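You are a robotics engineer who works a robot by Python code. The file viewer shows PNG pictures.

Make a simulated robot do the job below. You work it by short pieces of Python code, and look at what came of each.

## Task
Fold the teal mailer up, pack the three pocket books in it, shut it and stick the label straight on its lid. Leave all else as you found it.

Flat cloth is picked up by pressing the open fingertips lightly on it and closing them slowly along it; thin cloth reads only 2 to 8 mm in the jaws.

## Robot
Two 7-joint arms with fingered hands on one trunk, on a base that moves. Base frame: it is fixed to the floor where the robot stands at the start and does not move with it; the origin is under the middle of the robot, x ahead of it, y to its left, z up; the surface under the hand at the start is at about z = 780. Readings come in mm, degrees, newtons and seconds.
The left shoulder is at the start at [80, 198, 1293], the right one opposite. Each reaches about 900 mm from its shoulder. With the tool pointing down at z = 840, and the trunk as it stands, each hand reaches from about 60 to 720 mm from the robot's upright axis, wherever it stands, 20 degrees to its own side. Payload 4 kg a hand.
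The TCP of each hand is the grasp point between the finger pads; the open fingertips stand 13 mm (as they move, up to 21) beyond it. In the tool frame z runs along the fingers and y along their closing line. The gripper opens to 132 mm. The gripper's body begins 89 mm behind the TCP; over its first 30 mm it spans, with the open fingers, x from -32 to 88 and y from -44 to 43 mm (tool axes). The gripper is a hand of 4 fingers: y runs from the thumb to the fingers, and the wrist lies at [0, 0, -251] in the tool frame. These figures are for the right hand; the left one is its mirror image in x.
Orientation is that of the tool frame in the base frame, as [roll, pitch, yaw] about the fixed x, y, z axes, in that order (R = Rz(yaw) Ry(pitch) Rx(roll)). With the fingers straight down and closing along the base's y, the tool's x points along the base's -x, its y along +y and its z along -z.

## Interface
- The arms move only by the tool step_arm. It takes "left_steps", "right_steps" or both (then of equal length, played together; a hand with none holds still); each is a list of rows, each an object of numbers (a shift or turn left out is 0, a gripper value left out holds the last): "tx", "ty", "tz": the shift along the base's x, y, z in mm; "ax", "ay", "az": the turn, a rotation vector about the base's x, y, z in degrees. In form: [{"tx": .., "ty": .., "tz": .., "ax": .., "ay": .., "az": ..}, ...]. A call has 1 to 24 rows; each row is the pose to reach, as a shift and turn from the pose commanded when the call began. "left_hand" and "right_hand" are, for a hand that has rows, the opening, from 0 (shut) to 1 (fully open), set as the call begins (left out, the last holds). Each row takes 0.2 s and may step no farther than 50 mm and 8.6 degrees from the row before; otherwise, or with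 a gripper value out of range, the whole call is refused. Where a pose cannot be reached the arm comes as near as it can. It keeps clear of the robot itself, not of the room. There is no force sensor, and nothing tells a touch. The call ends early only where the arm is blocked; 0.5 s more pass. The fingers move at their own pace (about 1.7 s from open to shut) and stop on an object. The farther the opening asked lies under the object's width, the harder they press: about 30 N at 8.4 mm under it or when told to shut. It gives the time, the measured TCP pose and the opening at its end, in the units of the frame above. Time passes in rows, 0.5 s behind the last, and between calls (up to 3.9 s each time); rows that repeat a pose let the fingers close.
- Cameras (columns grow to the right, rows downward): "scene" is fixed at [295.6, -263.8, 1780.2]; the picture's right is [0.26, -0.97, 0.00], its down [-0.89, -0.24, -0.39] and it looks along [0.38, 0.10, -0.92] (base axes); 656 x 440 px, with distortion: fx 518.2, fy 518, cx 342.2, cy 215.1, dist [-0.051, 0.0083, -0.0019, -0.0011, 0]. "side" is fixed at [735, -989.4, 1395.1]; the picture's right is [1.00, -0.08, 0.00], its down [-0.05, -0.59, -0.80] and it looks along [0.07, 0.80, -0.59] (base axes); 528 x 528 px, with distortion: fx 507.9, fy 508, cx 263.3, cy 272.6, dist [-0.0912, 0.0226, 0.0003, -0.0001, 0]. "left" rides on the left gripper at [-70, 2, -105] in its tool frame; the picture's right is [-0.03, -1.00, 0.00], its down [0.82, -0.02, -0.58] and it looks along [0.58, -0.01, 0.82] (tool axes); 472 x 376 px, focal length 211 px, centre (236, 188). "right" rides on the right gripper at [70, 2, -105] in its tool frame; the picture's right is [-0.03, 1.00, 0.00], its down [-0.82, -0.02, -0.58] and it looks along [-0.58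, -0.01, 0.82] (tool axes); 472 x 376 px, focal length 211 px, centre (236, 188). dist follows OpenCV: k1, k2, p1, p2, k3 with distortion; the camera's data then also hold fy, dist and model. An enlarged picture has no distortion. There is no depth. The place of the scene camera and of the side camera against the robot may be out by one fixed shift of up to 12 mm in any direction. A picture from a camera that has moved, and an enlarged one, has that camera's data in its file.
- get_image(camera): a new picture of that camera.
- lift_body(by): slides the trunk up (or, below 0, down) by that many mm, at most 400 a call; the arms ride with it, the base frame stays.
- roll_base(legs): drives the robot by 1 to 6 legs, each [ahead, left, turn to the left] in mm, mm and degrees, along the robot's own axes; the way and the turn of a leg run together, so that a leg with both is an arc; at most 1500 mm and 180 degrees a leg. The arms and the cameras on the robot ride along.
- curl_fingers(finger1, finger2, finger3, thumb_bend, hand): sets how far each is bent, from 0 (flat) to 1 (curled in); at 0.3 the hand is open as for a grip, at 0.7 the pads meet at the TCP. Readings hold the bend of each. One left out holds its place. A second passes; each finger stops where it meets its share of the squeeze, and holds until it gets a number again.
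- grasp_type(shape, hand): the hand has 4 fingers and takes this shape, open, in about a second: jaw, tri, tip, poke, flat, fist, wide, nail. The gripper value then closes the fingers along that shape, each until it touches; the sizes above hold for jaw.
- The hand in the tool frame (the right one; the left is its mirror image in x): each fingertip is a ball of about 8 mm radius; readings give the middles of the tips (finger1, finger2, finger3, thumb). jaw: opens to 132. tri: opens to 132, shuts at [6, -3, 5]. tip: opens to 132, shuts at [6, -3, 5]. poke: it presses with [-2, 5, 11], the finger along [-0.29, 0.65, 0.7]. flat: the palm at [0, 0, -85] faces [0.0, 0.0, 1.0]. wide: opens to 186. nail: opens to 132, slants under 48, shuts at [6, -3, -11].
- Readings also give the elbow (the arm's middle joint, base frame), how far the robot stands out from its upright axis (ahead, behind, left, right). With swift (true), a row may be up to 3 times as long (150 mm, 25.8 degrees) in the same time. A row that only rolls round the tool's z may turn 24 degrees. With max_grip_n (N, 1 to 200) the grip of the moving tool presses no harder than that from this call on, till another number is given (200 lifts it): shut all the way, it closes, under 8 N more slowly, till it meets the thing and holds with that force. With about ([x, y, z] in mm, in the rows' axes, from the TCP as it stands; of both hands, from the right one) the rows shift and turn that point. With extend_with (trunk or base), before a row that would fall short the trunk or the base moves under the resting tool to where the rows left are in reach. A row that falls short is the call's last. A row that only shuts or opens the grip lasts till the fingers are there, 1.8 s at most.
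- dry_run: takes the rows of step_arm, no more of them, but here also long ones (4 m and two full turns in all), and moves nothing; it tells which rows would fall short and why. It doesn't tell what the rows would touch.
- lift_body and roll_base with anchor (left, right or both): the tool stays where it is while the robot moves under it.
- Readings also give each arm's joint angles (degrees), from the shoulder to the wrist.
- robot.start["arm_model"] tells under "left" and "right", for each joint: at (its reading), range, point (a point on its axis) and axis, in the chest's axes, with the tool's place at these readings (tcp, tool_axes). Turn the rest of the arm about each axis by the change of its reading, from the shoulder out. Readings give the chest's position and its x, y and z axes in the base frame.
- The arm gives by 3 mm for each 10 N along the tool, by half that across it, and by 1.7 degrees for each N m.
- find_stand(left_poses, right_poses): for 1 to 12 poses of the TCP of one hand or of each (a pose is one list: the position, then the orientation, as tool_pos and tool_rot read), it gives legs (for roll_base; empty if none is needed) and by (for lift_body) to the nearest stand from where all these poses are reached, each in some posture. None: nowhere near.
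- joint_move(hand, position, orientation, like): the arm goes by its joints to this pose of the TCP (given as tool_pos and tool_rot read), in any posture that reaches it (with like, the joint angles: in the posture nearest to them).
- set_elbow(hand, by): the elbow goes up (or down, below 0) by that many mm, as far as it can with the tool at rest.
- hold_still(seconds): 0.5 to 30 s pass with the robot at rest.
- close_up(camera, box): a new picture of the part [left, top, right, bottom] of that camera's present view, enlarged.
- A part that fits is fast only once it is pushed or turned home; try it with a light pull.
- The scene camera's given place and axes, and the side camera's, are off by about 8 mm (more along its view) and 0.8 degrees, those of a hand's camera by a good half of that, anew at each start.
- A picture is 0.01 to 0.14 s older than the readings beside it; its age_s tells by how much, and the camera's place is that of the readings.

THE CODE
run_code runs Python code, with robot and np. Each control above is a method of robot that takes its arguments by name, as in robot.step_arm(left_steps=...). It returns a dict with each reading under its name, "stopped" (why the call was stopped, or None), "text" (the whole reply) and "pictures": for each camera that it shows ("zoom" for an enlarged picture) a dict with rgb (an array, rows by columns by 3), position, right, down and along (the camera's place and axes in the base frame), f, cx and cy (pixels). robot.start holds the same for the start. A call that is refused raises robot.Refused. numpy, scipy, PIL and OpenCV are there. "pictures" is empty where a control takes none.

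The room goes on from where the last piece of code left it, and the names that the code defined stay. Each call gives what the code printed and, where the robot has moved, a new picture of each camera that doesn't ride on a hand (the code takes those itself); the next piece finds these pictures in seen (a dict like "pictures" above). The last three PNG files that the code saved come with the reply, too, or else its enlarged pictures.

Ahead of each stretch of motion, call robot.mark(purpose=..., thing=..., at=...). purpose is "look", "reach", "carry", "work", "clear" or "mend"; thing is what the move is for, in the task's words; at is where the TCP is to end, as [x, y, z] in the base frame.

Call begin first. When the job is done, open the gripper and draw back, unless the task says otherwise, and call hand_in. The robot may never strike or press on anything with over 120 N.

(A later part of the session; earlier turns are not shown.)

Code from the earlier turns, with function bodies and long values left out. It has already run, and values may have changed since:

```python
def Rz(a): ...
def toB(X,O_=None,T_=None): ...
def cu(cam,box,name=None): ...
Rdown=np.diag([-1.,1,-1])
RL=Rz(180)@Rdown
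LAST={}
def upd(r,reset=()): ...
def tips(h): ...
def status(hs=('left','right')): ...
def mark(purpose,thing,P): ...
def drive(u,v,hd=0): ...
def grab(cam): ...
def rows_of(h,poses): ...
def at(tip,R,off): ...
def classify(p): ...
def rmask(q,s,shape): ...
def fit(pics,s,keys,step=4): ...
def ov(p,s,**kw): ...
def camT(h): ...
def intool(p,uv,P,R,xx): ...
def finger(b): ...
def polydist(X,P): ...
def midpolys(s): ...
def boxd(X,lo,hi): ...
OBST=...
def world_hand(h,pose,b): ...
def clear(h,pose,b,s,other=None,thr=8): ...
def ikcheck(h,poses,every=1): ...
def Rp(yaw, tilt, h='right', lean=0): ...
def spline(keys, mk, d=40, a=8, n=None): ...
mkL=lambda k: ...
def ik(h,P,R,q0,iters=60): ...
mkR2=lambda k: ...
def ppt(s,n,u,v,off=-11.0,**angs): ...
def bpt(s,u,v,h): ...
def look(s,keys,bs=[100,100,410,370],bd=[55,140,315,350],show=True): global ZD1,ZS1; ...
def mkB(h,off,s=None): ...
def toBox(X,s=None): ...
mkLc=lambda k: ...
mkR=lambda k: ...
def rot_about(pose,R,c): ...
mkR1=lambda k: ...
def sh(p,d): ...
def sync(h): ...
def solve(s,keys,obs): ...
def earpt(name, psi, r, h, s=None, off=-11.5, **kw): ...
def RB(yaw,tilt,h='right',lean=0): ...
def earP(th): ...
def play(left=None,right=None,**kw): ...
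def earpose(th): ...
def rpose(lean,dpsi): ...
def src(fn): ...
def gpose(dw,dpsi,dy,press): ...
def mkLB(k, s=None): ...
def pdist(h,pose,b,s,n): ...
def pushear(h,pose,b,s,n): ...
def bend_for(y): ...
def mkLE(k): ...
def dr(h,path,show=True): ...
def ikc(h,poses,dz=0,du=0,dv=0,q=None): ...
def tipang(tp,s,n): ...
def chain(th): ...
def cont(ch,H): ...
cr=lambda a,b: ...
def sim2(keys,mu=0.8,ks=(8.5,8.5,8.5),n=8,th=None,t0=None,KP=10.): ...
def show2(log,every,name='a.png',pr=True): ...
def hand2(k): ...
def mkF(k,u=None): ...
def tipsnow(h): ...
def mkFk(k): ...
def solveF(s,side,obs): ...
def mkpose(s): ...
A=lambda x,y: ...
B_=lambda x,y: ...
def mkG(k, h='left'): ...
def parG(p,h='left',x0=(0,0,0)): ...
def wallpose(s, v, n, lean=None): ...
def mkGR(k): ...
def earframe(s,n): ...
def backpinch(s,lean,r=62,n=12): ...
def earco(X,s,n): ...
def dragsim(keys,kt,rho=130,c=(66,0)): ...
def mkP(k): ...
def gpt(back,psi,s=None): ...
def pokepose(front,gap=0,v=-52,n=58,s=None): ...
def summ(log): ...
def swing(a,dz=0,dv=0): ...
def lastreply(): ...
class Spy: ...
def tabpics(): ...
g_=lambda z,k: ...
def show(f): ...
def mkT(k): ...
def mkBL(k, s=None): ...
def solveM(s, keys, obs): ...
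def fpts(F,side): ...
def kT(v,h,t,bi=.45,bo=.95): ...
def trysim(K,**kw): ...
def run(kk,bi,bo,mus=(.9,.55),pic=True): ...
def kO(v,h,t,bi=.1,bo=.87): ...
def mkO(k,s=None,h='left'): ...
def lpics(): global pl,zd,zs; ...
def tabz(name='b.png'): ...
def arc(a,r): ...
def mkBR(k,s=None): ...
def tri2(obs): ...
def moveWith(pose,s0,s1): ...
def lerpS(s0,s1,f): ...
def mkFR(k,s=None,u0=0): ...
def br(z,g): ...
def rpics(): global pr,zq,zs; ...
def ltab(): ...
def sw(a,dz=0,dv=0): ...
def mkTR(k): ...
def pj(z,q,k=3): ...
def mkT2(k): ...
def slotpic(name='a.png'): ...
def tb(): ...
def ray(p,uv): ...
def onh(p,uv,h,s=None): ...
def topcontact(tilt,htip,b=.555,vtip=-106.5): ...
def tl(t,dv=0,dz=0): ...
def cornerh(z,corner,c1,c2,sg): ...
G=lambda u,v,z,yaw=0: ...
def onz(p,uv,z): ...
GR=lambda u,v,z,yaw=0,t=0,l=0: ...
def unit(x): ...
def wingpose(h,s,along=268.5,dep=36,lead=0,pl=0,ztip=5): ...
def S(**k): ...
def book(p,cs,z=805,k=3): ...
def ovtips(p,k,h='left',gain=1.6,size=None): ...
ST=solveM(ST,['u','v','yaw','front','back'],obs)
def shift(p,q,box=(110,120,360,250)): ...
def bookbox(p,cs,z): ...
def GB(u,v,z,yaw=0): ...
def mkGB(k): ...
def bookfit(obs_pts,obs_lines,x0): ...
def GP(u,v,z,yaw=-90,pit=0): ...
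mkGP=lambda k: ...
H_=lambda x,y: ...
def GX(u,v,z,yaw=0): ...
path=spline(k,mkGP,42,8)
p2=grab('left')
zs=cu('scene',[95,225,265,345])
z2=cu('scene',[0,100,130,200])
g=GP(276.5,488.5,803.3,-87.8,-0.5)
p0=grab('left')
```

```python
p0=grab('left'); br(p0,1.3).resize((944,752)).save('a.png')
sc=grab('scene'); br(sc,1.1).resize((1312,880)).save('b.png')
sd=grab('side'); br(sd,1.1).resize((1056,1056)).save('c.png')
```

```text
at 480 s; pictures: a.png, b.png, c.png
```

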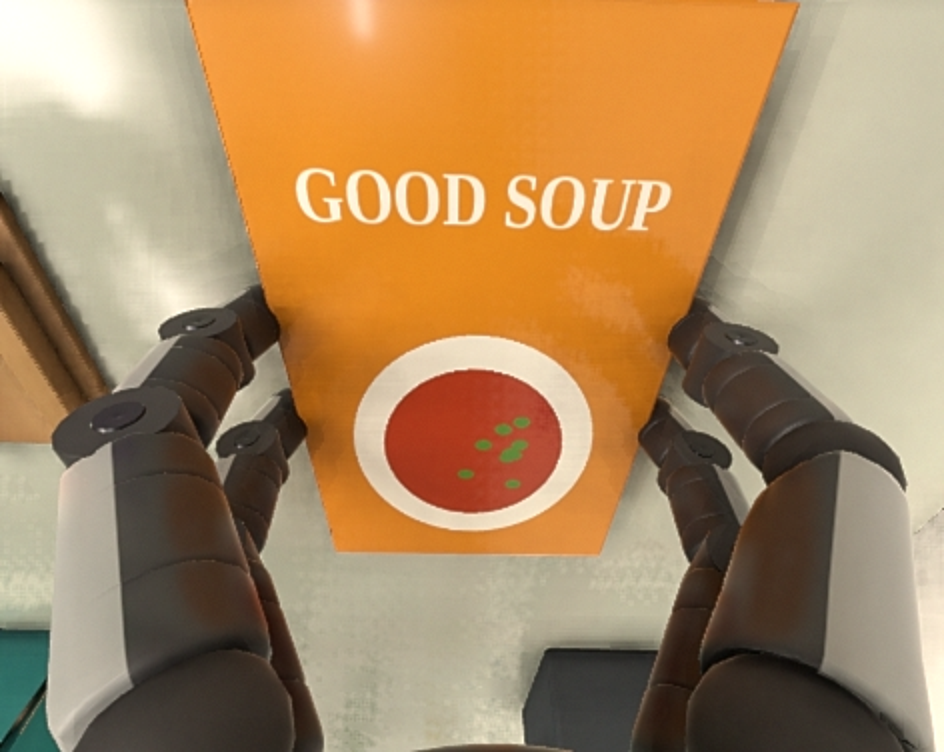

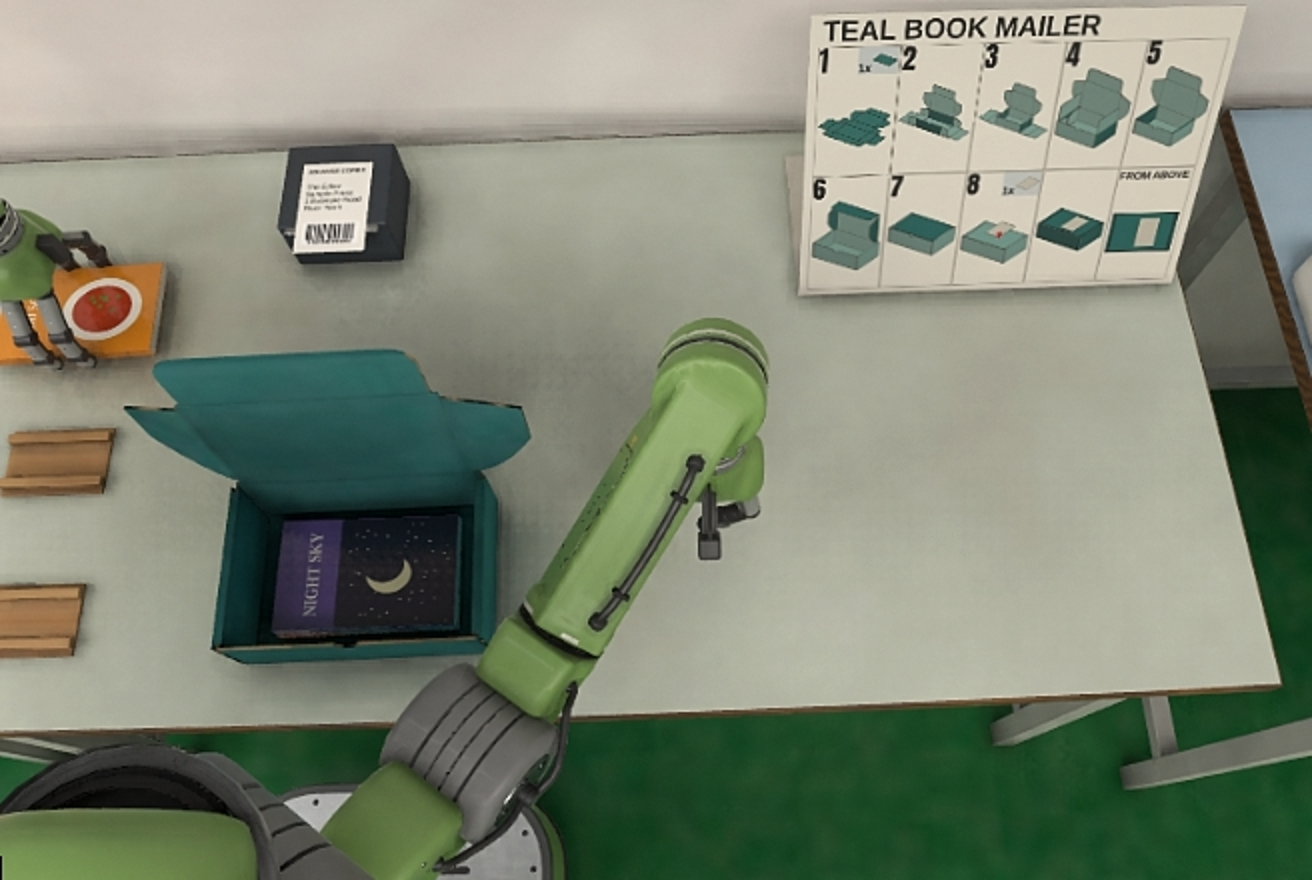

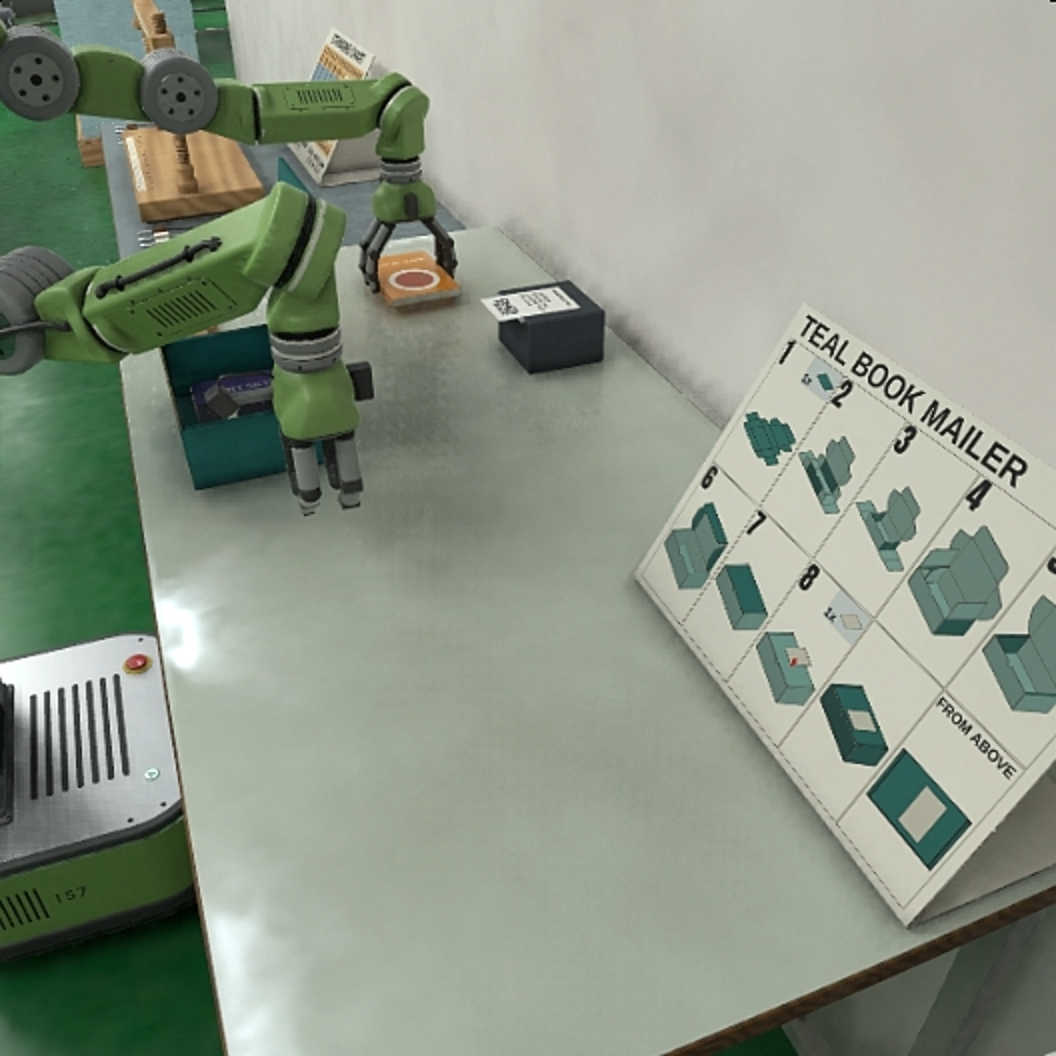

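```python
mark('carry','orange pocket book',bpt(ST,1.5,0,38))
r=play(left=[GP(276.5,488.5,z,-87.8,-0.5) for z in (807,814,823)])
status(('left',))
p1=grab('left'); print(shift(p0,p1,(170,60,320,240)))
z=cu('side',(170,100,250,180)); br(z,1.2).save('a.png')
br(p1,1.3).resize((944,752)).save('b.png')
```

```text
left P [274.3 485.9 824.2] err [-2.2 -2.6  1.2] roterr [-0.3  0.1 -0.2] gap 104.4 bend [0.38, 0.38, 0.39, 0.39] 
  q [3.3, 50.2, 16.3, 23.5, 145.4, 108.9, -36.3] 
  tips [[214.0, 501.8, 817.7], [215.1, 465.0, 818.4], [334.4, 470.0, 818.7], [332.9, 505.7, 817.8]]
t 480.7 chest [-407.2  254.7 1253.9]
(array([-0.07, -0.09]), 0.9995)
at 481 s; pictures: scene, side, a.png, b.png
```

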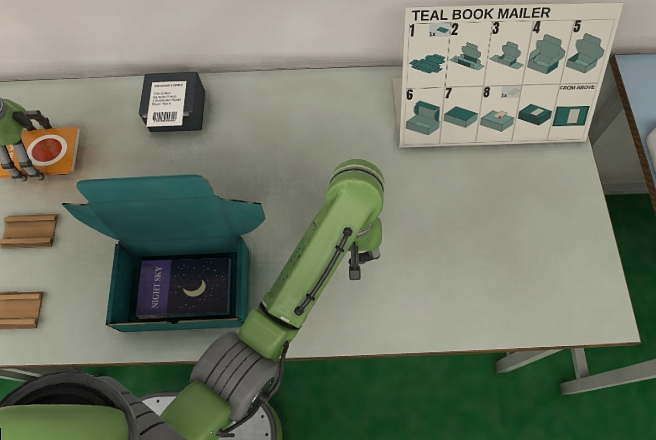

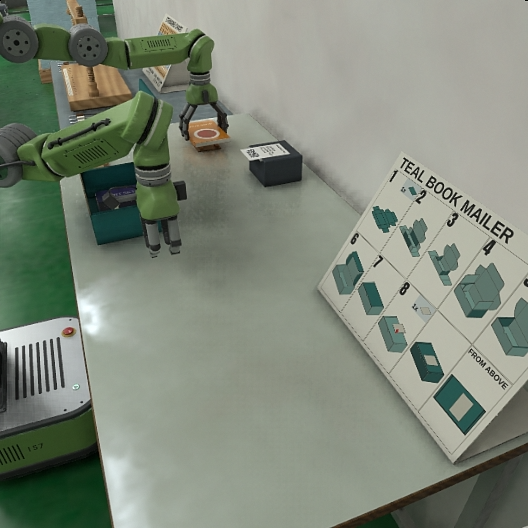

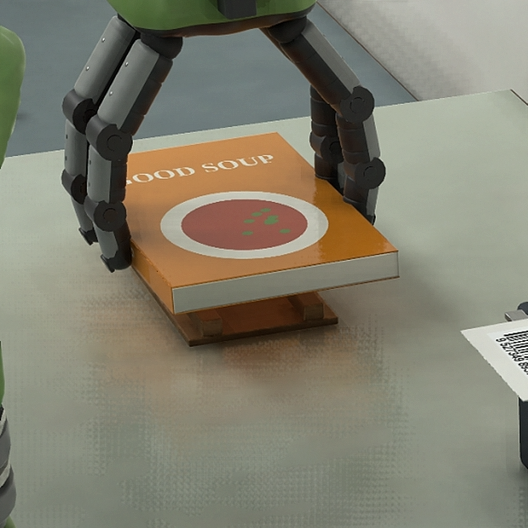

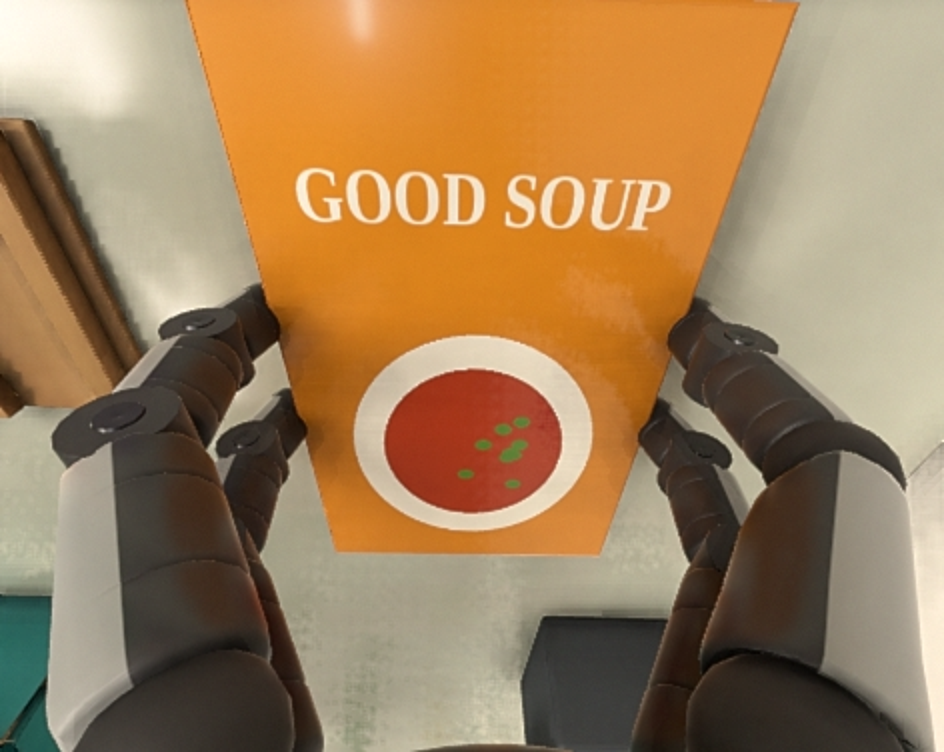

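```python
hv=bpt(ST,1.5,0,0)
k=[(276.5,488.5,823,-87.8,-0.5),(255,487,838,-88,-0.5),(200,480,856,-88.3,-0.4),(70,452,880,-89,-0.2),(8,420,888,-89.4,0),(-34,355,888,-89.4,0),(-43,270,888,-89.4,0),(-42,180,888,-89.4,0),(hv[0],hv[1],874,-89.4,0)]
path=spline(k,mkGP,28,8)
print(len(path))
bb=[0.38]*4
for p in path:
    c=clear('left',p,bb,ST,thr=10)
    if c: print(p[0].round(0),c)
dr('left',path)
```

```text
21
21 every row is in reach
at 481 s; pictures: scene, side
```

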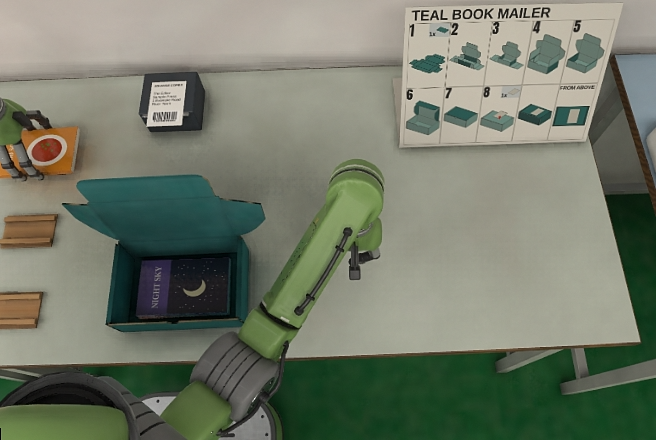

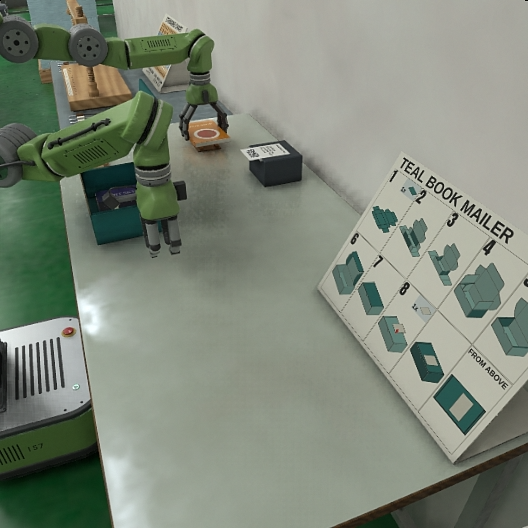

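```python
mark('carry','orange pocket book',bpt(ST,1.5,0,38))
r=play(left=path); print(r['stopped'])
status(('left',))
p1=grab('left'); print(shift(p0,p1,(170,60,320,240)))
z=cu('side',(60,130,180,250)); br(z,1.4).save('a.png')
br(p1,1.3).resize((944,752)).save('b.png')
z=cu('scene',(70,200,290,350)); br(z,1.4).save('c.png')
```

```text
Traceback (most recent call last):
  File "code288", line 2, in <module>
    r=play(left=path); print(r['stopped'])
                             ~^^^^^^^^^^^
TypeError: 'NoneType' object is not subscriptable
at 486 s; pictures: scene, side
```

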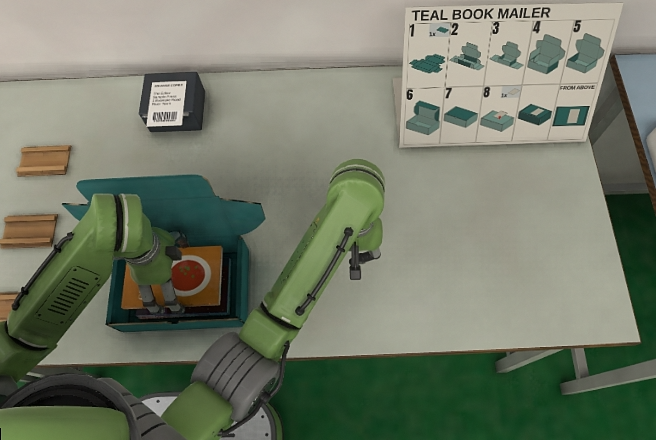

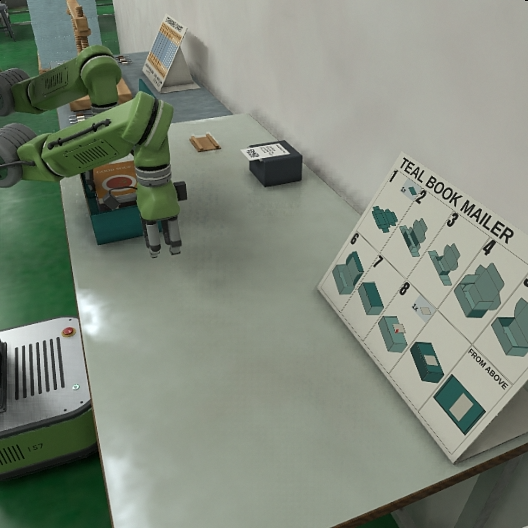

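```python
status(('left',))
p1=grab('left'); print(shift(p0,p1,(170,60,320,240)))
print('tips in box',[toBox(t).round(1).tolist() for t in tips('left')])
z=cu('side',(60,130,180,250)); br(z,1.4).save('a.png')
br(p1,1.3).resize((944,752)).save('b.png')
z=cu('scene',(70,200,290,350)); br(z,1.4).save('c.png')
```

```text
left P [-32.4 140.9 874.2] err [ 0.2 -0.3  0.2] roterr [0.1 0.1 0.1] gap 104.3 bend [0.38, 0.38, 0.39, 0.41] 
  q [-46.4, -11.5, 74.6, 48.6, 121.6, 145.8, -11.4] 
  tips [[-92.4, 158.2, 868.3], [-92.1, 121.4, 868.8], [27.3, 123.8, 868.1], [26.5, 159.4, 867.4]]
t 486.1 chest [-408.5  253.9 1257.3]
(array([ 0.04, -0.26]), 0.9982)
tips in box [[-58.1, 17.7, 85.3], [-58.2, -19.1, 85.8], [61.2, -18.1, 85.1], [60.8, 17.6, 84.4]]
at 486 s; pictures: a.png, b.png, c.png
```

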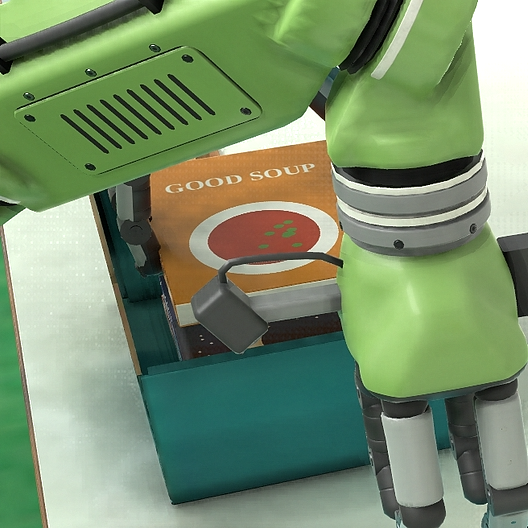

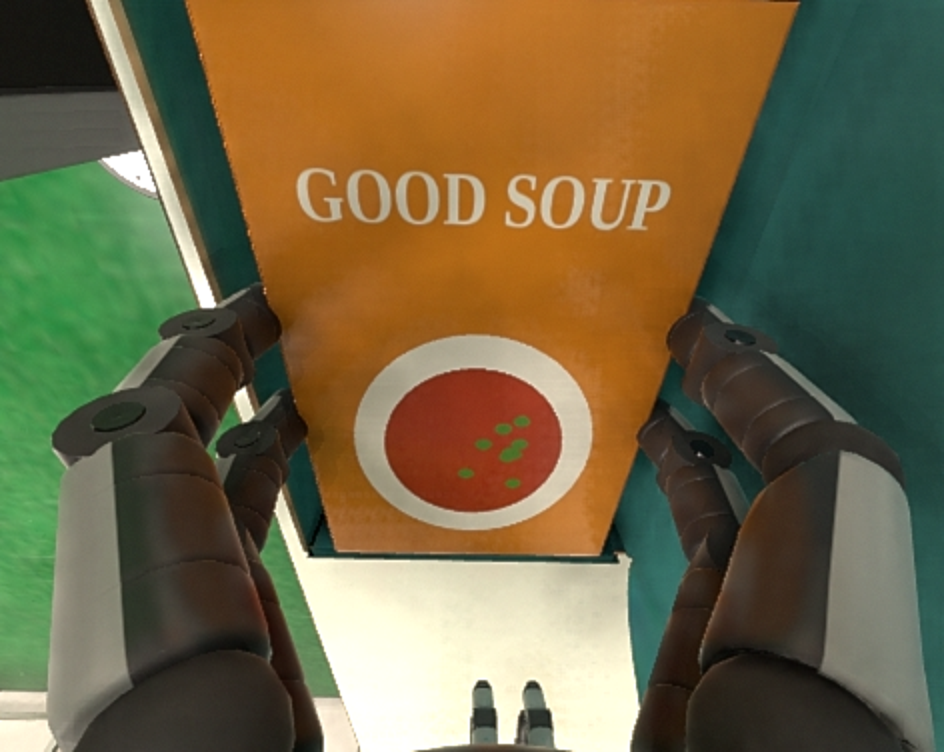

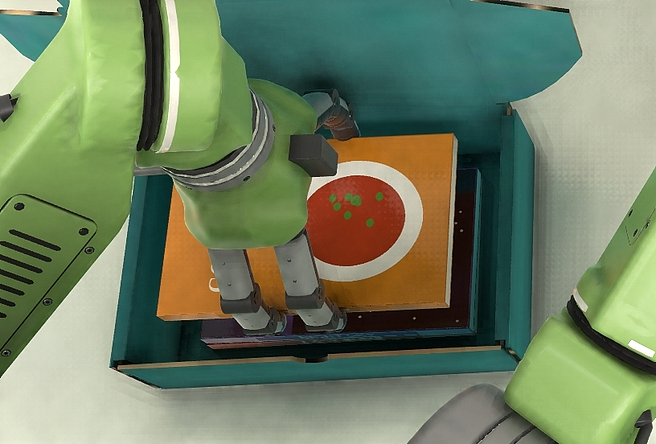

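```python
mark('carry','orange pocket book',bpt(ST,1.5,0,38))
play(left=[GX(1.5,0,z) for z in (858,842,829,822,819.5)])
status(('left',))
p2=grab('left'); print(shift(p0,p2,(170,60,320,240)))
z=cu('side',(60,130,180,250)); br(z,1.4).save('a.png')
br(p2,1.3).resize((944,752)).save('b.png')
z=cu('scene',(70,200,290,350)); br(z,1.4).save('c.png')
```

```text
left P [-34.9 139.5 820.7] err [-2.3 -1.7  1.2] roterr [ 0.  -0.   0.1] gap 104.3 bend [0.38, 0.38, 0.39, 0.41] 
  q [-46.6, -10.0, 63.1, 53.9, 128.9, 136.0, -3.8] 
  tips [[-94.8, 156.8, 814.7], [-94.5, 120.0, 815.2], [24.8, 122.3, 814.7], [24.1, 158.0, 814.0]]
t 487.3 chest [-408.9  254.2 1257.3]
(array([-0.01, -0.3 ]), 0.9977)
at 487 s; pictures: scene, side, a.png, b.png, c.png
```

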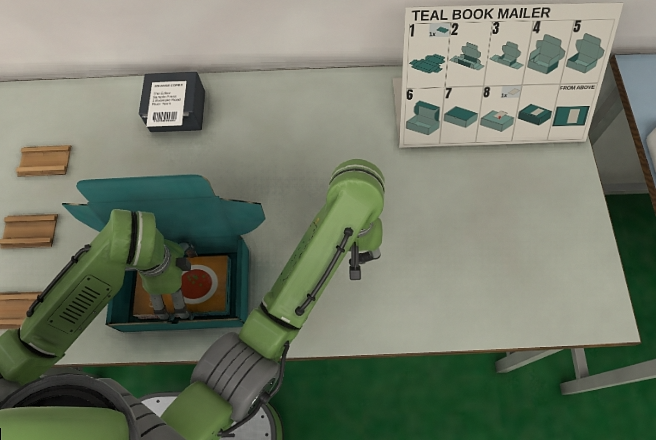

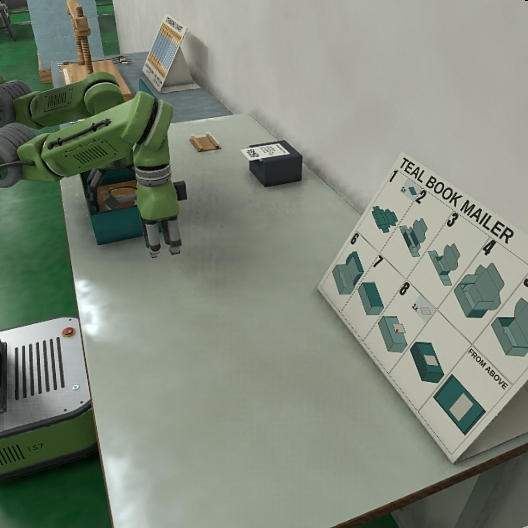

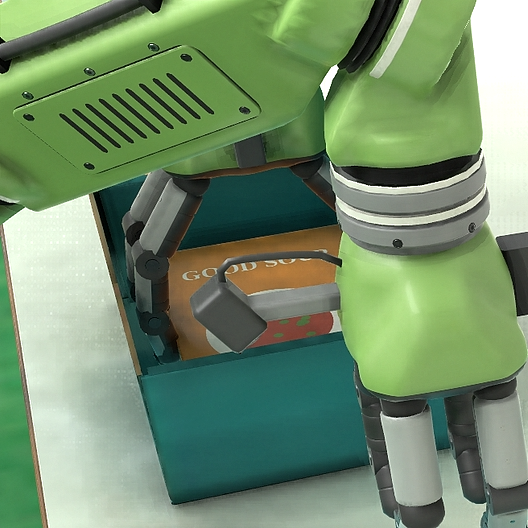

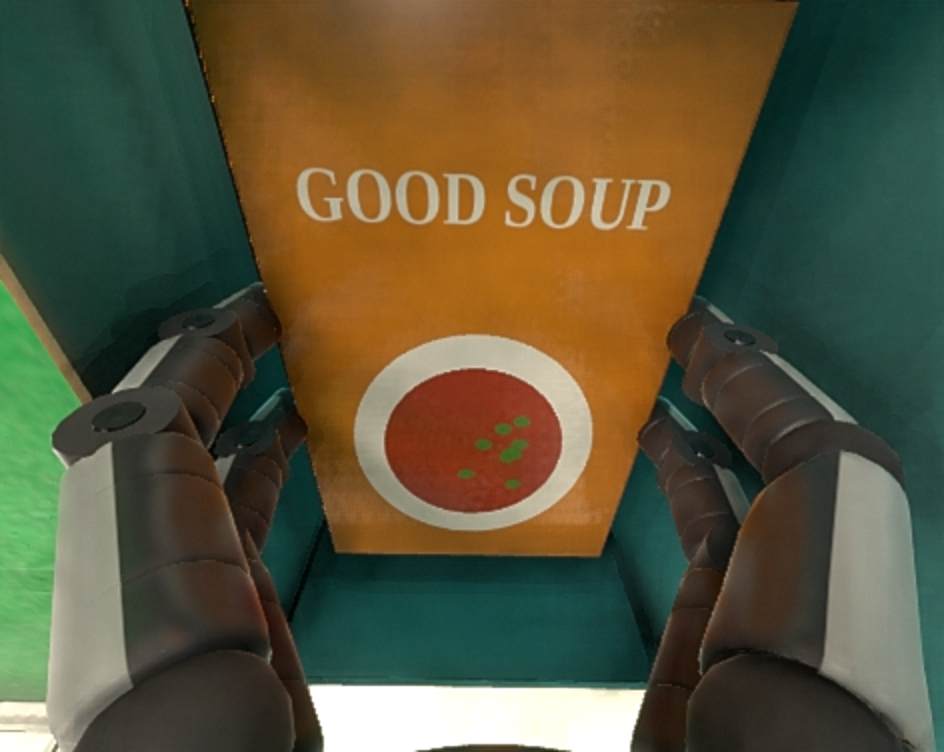

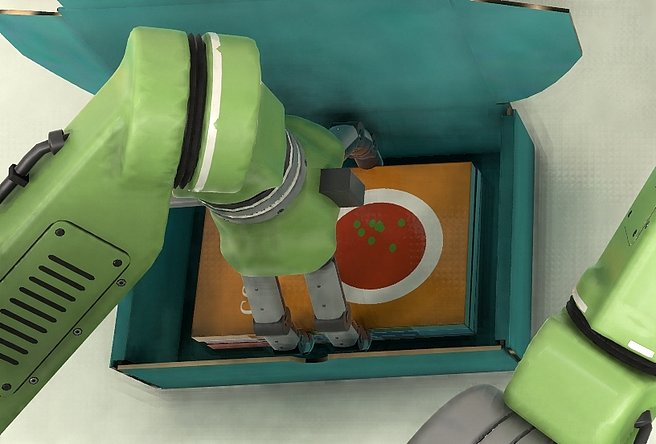

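```python
play(left=[GX(2.5,0.5,816.0)])
status(('left',))
p2=grab('left'); print(shift(p0,p2,(170,60,320,240)))
print('tips in box',[toBox(t).round(1).tolist() for t in tips('left')])
```

```text
left P [-34.1 140.  821.4] err [-2.5 -1.7  5.4] roterr [-0.1 -0.4  0.1] gap 104.1 bend [0.38, 0.38, 0.39, 0.41] 
  q [-46.5, -10.0, 62.8, 54.1, 129.2, 135.6, -3.7] 
  tips [[-94.0, 157.3, 815.0], [-93.7, 120.5, 815.5], [25.7, 122.8, 815.8], [24.9, 158.5, 815.1]]
t 488.0 chest [-411.5  254.1 1256.1]
(array([-0.21,  0.05]), 0.9986)
tips in box [[-59.7, 16.7, 32.0], [-59.8, -20.1, 32.5], [59.6, -19.0, 32.8], [59.2, 16.7, 32.1]]
at 488 s; pictures: scene, side
```

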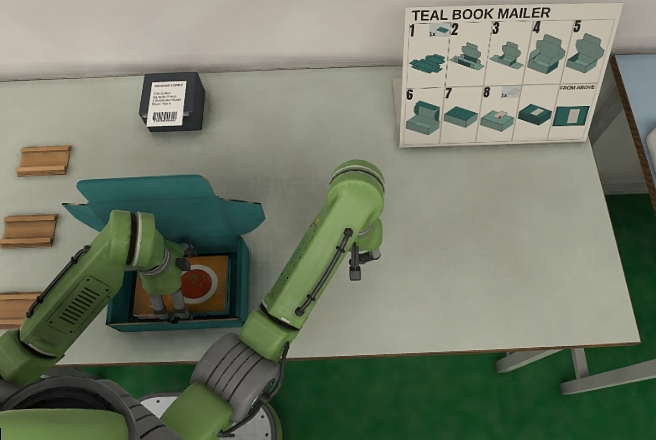

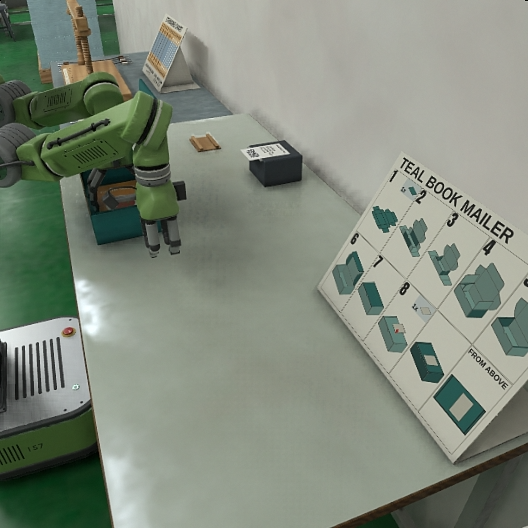

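```python
mark('clear','orange pocket book',bpt(ST,-4,0,125))
p=GX(2.0,0.3,820.0)
play(left=[p,p],left_hand=114.5/186)
status(('left',))
print('tips in box',[toBox(t).round(1).tolist() for t in tips('left')])
if LAST['left_finger_gap']>110:
    play(left=[GX(2.0,0.3,835),GX(1.5,0.3,865),GX(-4,0,908)])
    status(('left',))
p2=grab('left'); br(p2,1.3).resize((944,752)).save('b.png')
z=cu('scene',(70,200,290,350)); br(z,1.4).save('c.png')
```

```text
left P [-34.9 142.3 819.3] err [-2.8  0.8 -0.7] roterr [0.1 0.  0.1] gap 113.9 bend [0.35, 0.35, 0.36, 0.37] 
  q [-46.4, -10.1, 63.0, 53.9, 128.9, 135.9, -4.0] 
  tips [[-100.1, 159.0, 813.4], [-99.9, 124.4, 812.8], [28.7, 124.6, 813.9], [27.7, 161.3, 812.6]]
t 488.9 chest [-408.7  253.8 1256.2]
tips in box [[-65.8, 18.5, 30.4], [-66.0, -16.1, 29.8], [62.6, -17.3, 30.9], [62.0, 19.4, 29.6]]
left P [-41.4 141.2 909. ] err [-3.3  0.   1. ] roterr [ 0.  -0.1  0.1] gap 115.6 bend [0.35, 0.36, 0.36, 0.35] 
  q [-47.2, -13.1, 81.8, 46.1, 115.8, 152.7, -16.4] 
  tips [[-106.5, 157.8, 903.0], [-105.9, 122.3, 904.1], [23.7, 123.8, 903.2], [24.6, 159.4, 903.1]]
t 490.0 chest [-409.2  253.9 1256.2]
at 490 s; pictures: scene, side, b.png, c.png
```

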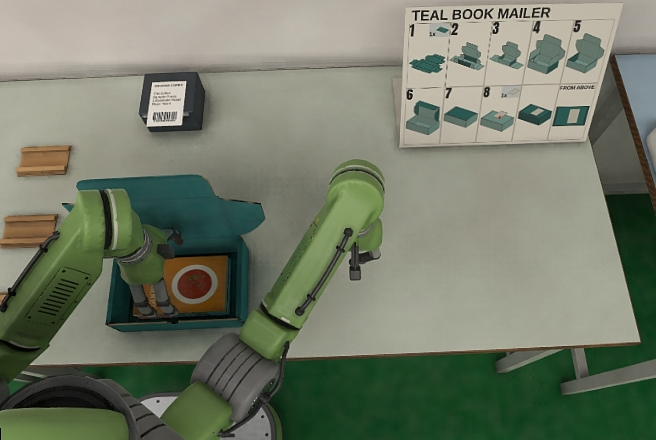

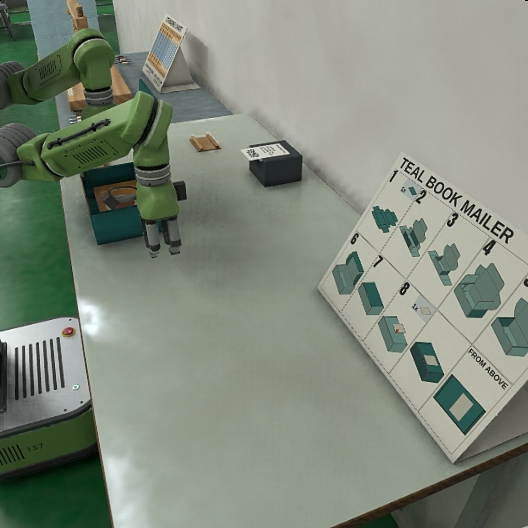

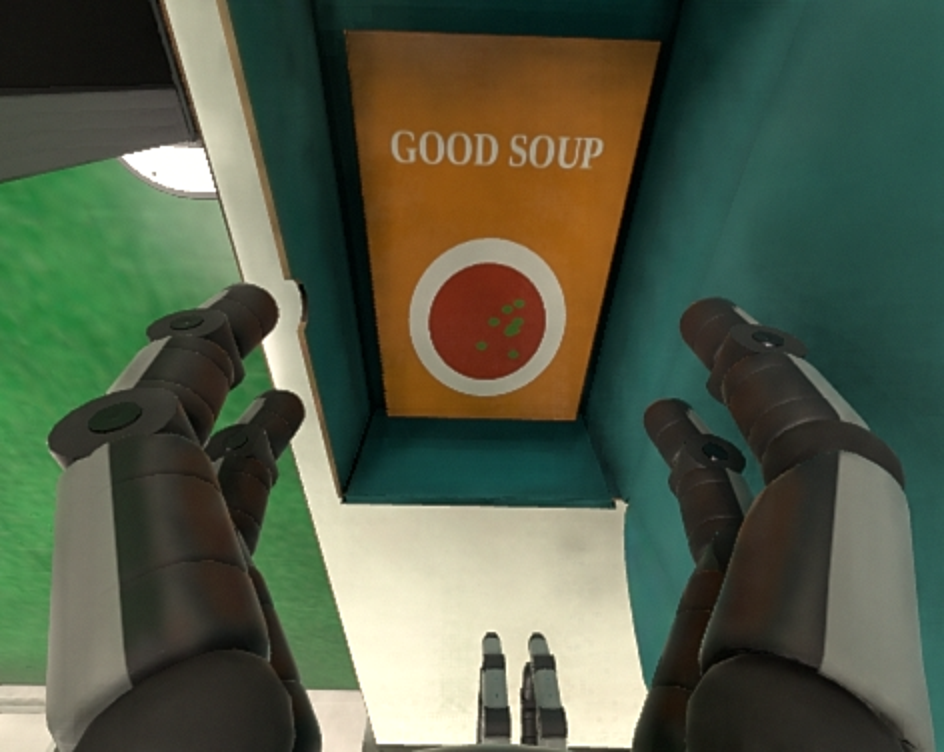

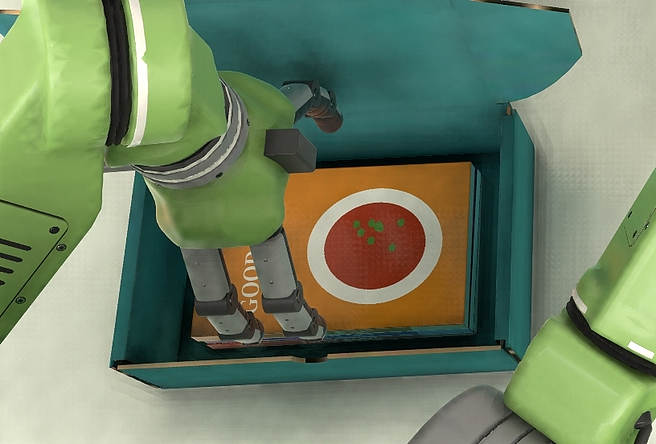

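```python
OB2={k:v for k,v in OBST.items() if k not in('red','purple','orange')}
OB2['stands']=([-110,430,780],[320,548,792]); OBST.clear(); OBST.update(OB2)
def WP(h,w,lid,along=259,dep=39,pl=8,lead=0,s=None):
    s=dict(s or ST); s.update(wL=w,wR=w,lid=lid); return wingpose(h,s,along,dep,lead,pl),s
c0=toB(LAST['chest position'])
for pl in (8,-8):
    p,s=WP('left',90,0,pl=pl); print(pl,p[1][:,2].round(2),p[1][:,0].round(2)); p,s=WP('right',90,0,pl=pl); print(pl,p[1][:,2].round(2),p[1][:,0].round(2))
seq=[(-10,-3),(30,-3),(65,-3),(97,-3),(97,20),(95,38),(93,54)]
for h in('left','right'):
    print(h)
    for w,l in seq:
        p,s=WP(h,w,l); print(w,l,p[0].round(0),clear(h,p,[.66]*4,s,thr=8))
    ps=[sh(WP(h,*seq[0])[0],(0,0,45))]+[WP(h,w,l)[0] for w,l in seq]
    p=ps[-1]; ps.append((p[0]-45*p[1][:,2],p[1]))
    ikc(h,ps,dz=0,du=-575-c0[0],dv=142-c0[1])
```

```text
8 [-0.2  -0.   -0.98] [ 0.98  0.01 -0.2 ]
8 [-0.2  -0.   -0.98] [-0.98 -0.01  0.2 ]
-8 [ 0.08  0.   -1.  ] [1.   0.01 0.08]
-8 [ 0.08  0.   -1.  ] [-1.   -0.01 -0.08]
left
-10 -3 [ 65. 291. 967.] [('tuck', 'palm', -0.6), ('wL', 'tip3', 3.6)]
30 -3 [ 40. 286. 970.] [('tuck', 'palm', 0.0), ('wL', 'tip2', 3.6)]
65 -3 [ 25. 269. 972.] [('tuck', 'palm', -3.8), ('wL', 'tip2', 3.6)]
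97 -3 [ 22. 248. 972.] [('lid', 'f1_0', -1.9), ('tuck', 'palm', -11.0), ('wL', 'tip3', 3.6)]
97 20 [-21. 247. 953.] [('lid', 'f1_0', -1.9), ('tuck', 'palm', -11.0), ('wL', 'tip3', 3.6)]
95 38 [-48. 248. 927.] [('lid', 'f1_0', -0.2), ('tuck', 'palm', -10.0), ('wL', 'tip3', 3.6)]
93 54 [-63. 250. 898.] [('lid', 'f1_0', 1.4), ('tuck', 'palm', -9.0), ('wL', 'tip3', 3.6)]
  [  65.  291. 1012.] [ -8.  48.  47.  13. 108. 153. -69.] 0.0 0.0 elbow [-210.  299. 1196.]
  [ 65. 291. 967.] [ -8.  44.  44.  18. 114. 146. -63.] 0.0 0.0 elbow [-213.  299. 1167.]
  [ 40. 286. 970.] [ -8.  44.  48.  12. 109. 154. -29.] 0.0 0.0 elbow [-217.  299. 1176.]
  [ 25. 269. 972.] [ -8.  44.  51.   9. 109. 159.   4.] 0.0 0.0 elbow [-219.  299. 1183.]
  [ 22. 248. 972.] [ -9.  44.  51.   9. 114. 159.  38.] 0.0 0.0 elbow [-219.  298. 1183.]
  [-21. 247. 953.] [-12.  -3.  80.  43. 123. 143.  52.] 0.0 0.0 elbow [-338.  308. 1084.]
  [-48. 248. 927.] [-15. -21.  63.  84. 130. 125.  64.] 0.0 0.0 elbow [-419.  319.  999.]
  [-63. 250. 898.] [-19. -16.  23. 119. 135. 103.  77.] 0.0 0.0 elbow [-487.  337.  933.]
  [-94. 250. 931.] [-21. -25.  35. 120. 131. 109.  74.] 0.0 0.0 elbow [-503.  342.  946.]
right
-10 -3 [ 69.  -6. 967.] [('tuck', 'palm', -0.6), ('wR', 'tip3', 3.6)]
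30 -3 [ 43.  -2. 970.] [('tuck', 'palm', 0.0), ('wR', 'tip2', 3.6)]
65 -3 [ 27.  15. 972.] [('tuck', 'palm', -3.8), ('wR', 'tip2', 3.6)]
97 -3 [ 24.  36. 972.] [('lid', 'f1_0', -1.9), ('tuck', 'palm', -11.0), ('wR', 'tip3', 3.6)]
97 20 [-19.  35. 953.] [('lid', 'f1_0', -1.9), ('tuck', 'palm', -11.0), ('wR', 'tip2', 3.6)]
95 38 [-46.  34. 927.] [('lid', 'f1_0', -0.2), ('tuck', 'palm', -10.0), ('wR', 'tip2', 3.6)]
93 54 [-61.  32. 898.] [('lid', 'f1_0', 1.4), ('tuck', 'palm', -9.0), ('wR', 'tip3', 3.6)]
  [  69.   -6. 1012.] [ -8.  49.  46.  14. 108. 152. -69.] 0.0 0.0 elbow [-208.  -14. 1197.]
  [ 69.  -6. 967.] [ -8.  45.  43.  18. 114. 145. -63.] 0.0 0.0 elbow [-211.  -14. 1167.]
  [ 43.  -2. 970.] [ -8.  44.  47.  12. 109. 154. -30.] 0.0 0.0 elbow [-214.  -15. 1177.]
  [ 27.  15. 972.] [ -8.  44.  50.   9. 109. 159.   3.] 0.0 0.0 elbow [-216.  -14. 1183.]
  [ 24.  36. 972.] [ -8.  44.  50.   9. 114. 159.  36.] 0.0 0.0 elbow [-217.  -13. 1183.]
  [-19.  35. 953.] [-11.  -3.  80.  42. 123. 143.  51.] 0.0 0.0 elbow [-336.  -24. 1085.]
  [-46.  34. 927.] [-14. -20.  62.  85. 130. 125.  62.] 0.0 0.0 elbow [-416.  -35.  998.]
  [-61.  32. 898.] [-18. -16.  22. 120. 137. 102.  75.] 0.0 0.0 elbow [-487.  -52.  932.]
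  [-92.  32. 931.] [-20. -25.  35. 121. 133. 109.  72.] 0.0 0.0 elbow [-502.  -57.  944.]
at 490 s; pictures: none, as the robot has not moved
```

```python
def WP(h,w,lid,along=259,dep=39,pl=-9,lead=0,s=None):
    s=dict(s or ST); s.update(wL=w,wR=w,lid=lid); return wingpose(h,s,along,dep,lead,pl),s
for h in('left',):
    print(h)
    for w,l in seq:
        p,s=WP(h,w,l); print(w,l,p[0].round(0),clear(h,p,[.66]*4,s,thr=10))
    ps=[sh(WP(h,*seq[0])[0],(0,0,45))]+[WP(h,w,l)[0] for w,l in seq]
    p=ps[-1]; ps.append((p[0]-45*p[1][:,2],p[1]))
    for uu,dz in((-575,0),(-590,-40),(-590,40)):
        print(uu,dz); ikc(h,ps,dz=dz,du=uu-c0[0],dv=142-c0[1])
for b in (0,.1,.2,.3,.4,.5,.6,.66,.7): print(b,finger(b).round(1).tolist())
```

```text
left
-10 -3 [ 66. 292. 967.] [('wL', 'tip2', 3.6)]
30 -3 [ 39. 287. 970.] [('wL', 'tip2', 3.6)]
65 -3 [ 23. 269. 972.] [('wL', 'tip3', 3.6)]
97 -3 [ 20. 248. 972.] [('lid', 'f1_1', 9.6), ('wL', 'tip3', 3.6)]
97 20 [-23. 247. 953.] [('lid', 'f1_1', 9.6), ('wL', 'tip3', 3.6)]
95 38 [-49. 248. 926.] [('wL', 'tip3', 3.6)]
93 54 [-64. 250. 897.] [('strL', 'tip3', 9.2), ('wL', 'tip3', 3.6)]
-575 0
  [  66.  292. 1012.] [ -1.  51.  44.  13. 125. 154. -70.] 0.0 0.0 elbow [-202.  336. 1199.]
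  [ 66. 292. 967.] [ -1.  47.  40.  18. 130. 148. -65.] 0.0 0.0 elbow [-205.  336. 1168.]
  [ 39. 287. 970.] [ -2.  27.  64.  19. 130. 146. -22.] 0.0 0.0 elbow [-252.  331. 1146.]
  [ 23. 269. 972.] [ -6.  18.  73.  22. 127. 143.  17.] 0.0 0.0 elbow [-279.  317. 1137.]
  [ 20. 248. 972.] [-11.  18.  74.  21. 122. 143.  51.] 0.0 0.0 elbow [-281.  298. 1138.]
  [-23. 247. 953.] [-15. -16.  70.  72. 127. 128.  64.] 0.0 0.0 elbow [-389.  311. 1026.]
  [-49. 248. 926.] [-20. -15.  29. 116. 131. 107.  76.] 0.0 0.0 elbow [-465.  329.  940.]
  [-64. 250. 897.] [-24. -28.  23. 119. 136.  69. 101.] 0.0 0.0 elbow [-551.  364.  938.]
  [-103.  249.  920.] [-29. -37.  28. 124. 131.  73. 103.] 0.0 0.0 elbow [-577.  383.  950.]
-590 -40
  [  66.  292. 1012.] [ -1.  62.  36.  11. 123. 156. -72.] 0.0 0.0 elbow [-201.  335. 1195.]
  [ 66. 292. 967.] [ -1.  57.  34.  16. 128. 150. -67.] 0.0 0.0 elbow [-204.  335. 1162.]
  [ 39. 287. 970.] [ -2.  36.  60.  16. 127. 150. -26.] 0.0 0.0 elbow [-249.  331. 1136.]
  [ 23. 269. 972.] [ -6.  27.  71.  17. 123. 148.  13.] 0.0 0.0 elbow [-275.  316. 1126.]
  [ 20. 248. 972.] [-11.  27.  71.  17. 118. 148.  47.] 0.0 0.0 elbow [-278.  296. 1126.]
  [-23. 247. 953.] [-15. -11.  75.  66. 123. 133.  59.] 0.0 0.0 elbow [-380.  306. 1010.]
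  [-49. 248. 926.] [-19. -12.  37. 111. 128. 115.  70.] 0.0 0.0 elbow [-449.  319.  914.]
  [-64. 250. 897.] [-22. -26.  28. 119. 136.  77.  93.] 0.0 0.0 elbow [-541.  352.  899.]
  [-103.  249.  920.] [-27. -35.  34. 124. 131.  81.  94.] 0.0 0.0 elbow [-566.  367.  910.]
-590 40
  [  66.  292. 1012.] [ -1.  54.  31.  20. 131. 146. -63.] 0.0 0.0 elbow [-205.  335. 1218.]
  [ 66. 292. 967.] [ -1.  52.  24.  25. 136. 140. -59.] 0.0 0.0 elbow [-207.  335. 1188.]
  [ 39. 287. 970.] [ -2.  30.  52.  25. 135. 139. -18.] 0.0 0.0 elbow [-256.  331. 1163.]
  [ 23. 269. 972.] [ -6.  20.  63.  26. 132. 137.  21.] 0.0 0.0 elbow [-283.  316. 1155.]
  [ 20. 248. 972.] [-11.  20.  64.  25. 127. 136.  57.] 0.0 0.0 elbow [-286.  298. 1157.]
  [-23. 247. 953.] [-15.  -9.  55.  78. 130. 123.  67.] 0.0 0.0 elbow [-396.  310. 1040.]
  [-49. 248. 926.] [-19. -10.  19. 115. 136.  98.  81.] 0.0 0.0 elbow [-483.  330.  971.]
  [-64. 250. 897.] [-22. -24.  16. 114. 138.  61. 105.] 0.0 0.0 elbow [-561.  361.  972.]
  [-103.  249.  920.] [-27. -32.  21. 120. 133.  66. 107.] 0.0 0.0 elbow [-589.  379.  982.]
0 [[24.0, -88.0], [66.0, -56.8], [89.4, -30.5], [103.3, -13.1]]
0.1 [[24.0, -88.0], [63.6, -54.2], [83.5, -25.8], [93.5, -7.1]]
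0.2 [[24.0, -88.0], [61.3, -51.6], [77.6, -21.1], [83.8, -1.0]]
0.3 [[24.0, -88.0], [58.9, -49.0], [71.7, -16.4], [74.0, 5.0]]
0.4 [[24.0, -88.0], [58.2, -48.8], [63.0, -15.7], [57.5, 5.0]]
0.5 [[24.0, -88.0], [57.5, -48.5], [54.3, -15.0], [41.0, 5.0]]
0.6 [[24.0, -88.0], [50.0, -43.8], [41.2, -11.0], [24.5, 5.0]]
0.66 [[24.0, -88.0], [45.6, -40.9], [33.3, -8.6], [14.6, 5.0]]
0.7 [[24.0, -88.0], [42.6, -39.0], [28.0, -7.0], [8.0, 5.0]]
at 490 s; pictures: none, as the robot has not moved
```

```python
def tuckball(s,rho,v=0,r=8): return ppt(s,'tuck',303.5+rho,v,-3-r)
s=S(lid=52,tuck=0); print(ppt(s,'tuck',303.5,0,-1.5),ppt(s,'tuck',372,0,-1.5),ppt(s,'lid',152.5,0,-1.5),tuckball(s,52))
def spanpose(h,near,far,b,yaw0=0):
    # near / far ball centres -> hand pose with the tips of bend b on that chord (near tip exact)
    c=unit(far-near); w=Rz(ST['yaw'])@np.array([0,1.,0]); z=np.cross(w,c); z=z if z[2]<0 else -z
    R0=Rz(90 if h=='right' else -90)@(Rdown if h=='right' else RL)
    y=c*np.sign(R0[:,1]@c); x=np.cross(y,z); R=np.stack([x,y,z],1)
    t=finger(b)[3]; sg=-np.sign(R0[:,1]@c)
    return (near-R@np.array([0,sg*t[0],t[1]]),R)
far=bpt(ST,92,0,66)
for th,ph,rho in((52,0,52),(52,30,48),(52,55,45),(52,80,41),(55,110,37),(70,108,37),(78,100,37)):
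    s=S(lid=th,tuck=ph,wL=88,wR=88); nb=tuckball(s,rho); d=np.linalg.norm(far-nb); b=float(np.interp(d/2,[57.5,74,103.3],[.4,.3,0]))
    p=spanpose('right',nb,far,b); print(th,ph,nb.round(0),round(d),round(b,2),'tilt',np.degrees(np.arcsin(-p[1][0,2])).round(0),clear('right',p,[b]*4,s,thr=6),'tip',toBox(ppt(s,'tuck',372,0,-3)).round(1))
    for uu,vv in((-565,142),(-540,200)): ikc('right',[p],du=uu-c0[0],dv=vv-c0[1],q=np.array([-20,40,40,20,120,140,-60.]))
```

```text
[-64.26 140.88 958.16] [-115.72  140.35 1003.37] [ 49.17 142.07 858.5 ] [-97.05 140.54 999.62]
52 0 [ -97.  141. 1000.] 216 0.0 tilt 44.0 [('back', 'tip2', -8.0), ('lid', 'tip2', -6.0), ('tuck', 'tip1', -0.0)] tip [-80.6  -0.  221.5]
  [-32. 141. 918.] [-17.  81. -12.  12. 119. 164. -55.] 15.4 4.4 elbow [-166.   44. 1200.]
  [-32. 141. 918.] [-13.  87. -18.   5. 119. 160. -57.] 0.0 0.0 elbow [-133.   79. 1218.]
52 30 [-110.  140.  977.] 211 0.0 tilt 37.0 [('back', 'f2_2', -5.3), ('lid', 'f2_2', -5.2), ('tuck', 'tip1', -0.0)] tip [-97.7  -0.  190.4]
  [-36. 141. 904.] [-18.  77. -12.  19. 118. 164. -54.] 2.6 0.7 elbow [-172.   48. 1178.]
  [-36. 141. 904.] [-14.  64.  13.   2. 114. 164. -60.] 16.3 2.2 elbow [-147.   79. 1182.]
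52 55 [-112.  140.  957.] 201 0.03 tilt 33.0 [('back', 'f2_2', -2.1), ('lid', 'f2_2', -1.4), ('tuck', 'tip0', 0.0)] tip [-98.4  -0.  160.7]
  [-33. 141. 893.] [-19.  62.  13.  10. 123. 156. -47.] 0.0 0.0 elbow [-183.   47. 1168.]
  [-33. 141. 893.] [-14.  40.  45.   2. 114. 164. -59.] 8.4 1.0 elbow [-191.   70. 1150.]
52 80 [-104.  140.  940.] 186 0.11 tilt 29.0 [('back', 'f2_2', -1.5), ('lid', 'f1_1', -6.7), ('tuck', 'f0_1', -7.8)] tip [-86.5  -0.  133.5]
  [-26. 141. 889.] [-19.  57.  19.  12. 124. 155. -46.] 0.0 0.0 elbow [-191.   45. 1157.]
  [-26. 141. 889.] [-14.  37.  50.   3. 113. 164. -59.] 0.0 0.0 elbow [-199.   68. 1146.]
55 110 [-92. 141. 919.] 166 0.21 tilt 25.0 [('back', 'tip2', -0.8), ('lid', 'f0_1', -9.2), ('tuck', 'f1_1', -9.7)] tip [-60.6  -0.  103.9]
  [-17. 141. 884.] [-19.  51.  25.  15. 125. 152. -43.] 0.0 0.0 elbow [-200.   43. 1145.]
  [-17. 141. 884.] [-14.  32.  52.   8. 116. 160. -55.] 0.0 0.0 elbow [-208.   67. 1133.]
70 108 [-105.  140.  881.] 166 0.21 tilt 11.0 [('back', 'f2_2', -2.3), ('lid', 'f0_1', -9.0), ('tuck', 'f0_1', -9.4)] tip [-65.7  -0.   66.2]
  [-24. 141. 865.] [-21.  24.  52.  22. 129. 141. -33.] 0.0 0.0 elbow [-261.   31. 1099.]
  [-24. 141. 865.] [-16.   9.  70.  21. 126. 144. -40.] 0.0 0.0 elbow [-270.   57. 1094.]
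78 100 [-112.  140.  861.] 170 0.19 tilt 4.0 [('front', 'tip1', -4.1), ('back', 'f2_2', -3.5), ('lid', 'f0_1', -8.9), ('tuck', 'f0_1', -10.4)] tip [-72.7  -0.   46.3]
  [-27. 141. 853.] [-22.  13.  60.  29. 132. 134. -27.] 0.0 0.0 elbow [-292.   25. 1078.]
  [-27. 141. 853.] [-17.  -1.  74.  31. 130. 136. -34.] 0.0 0.0 elbow [-301.   52. 1071.]
at 490 s; pictures: none, as the robot has not moved
```

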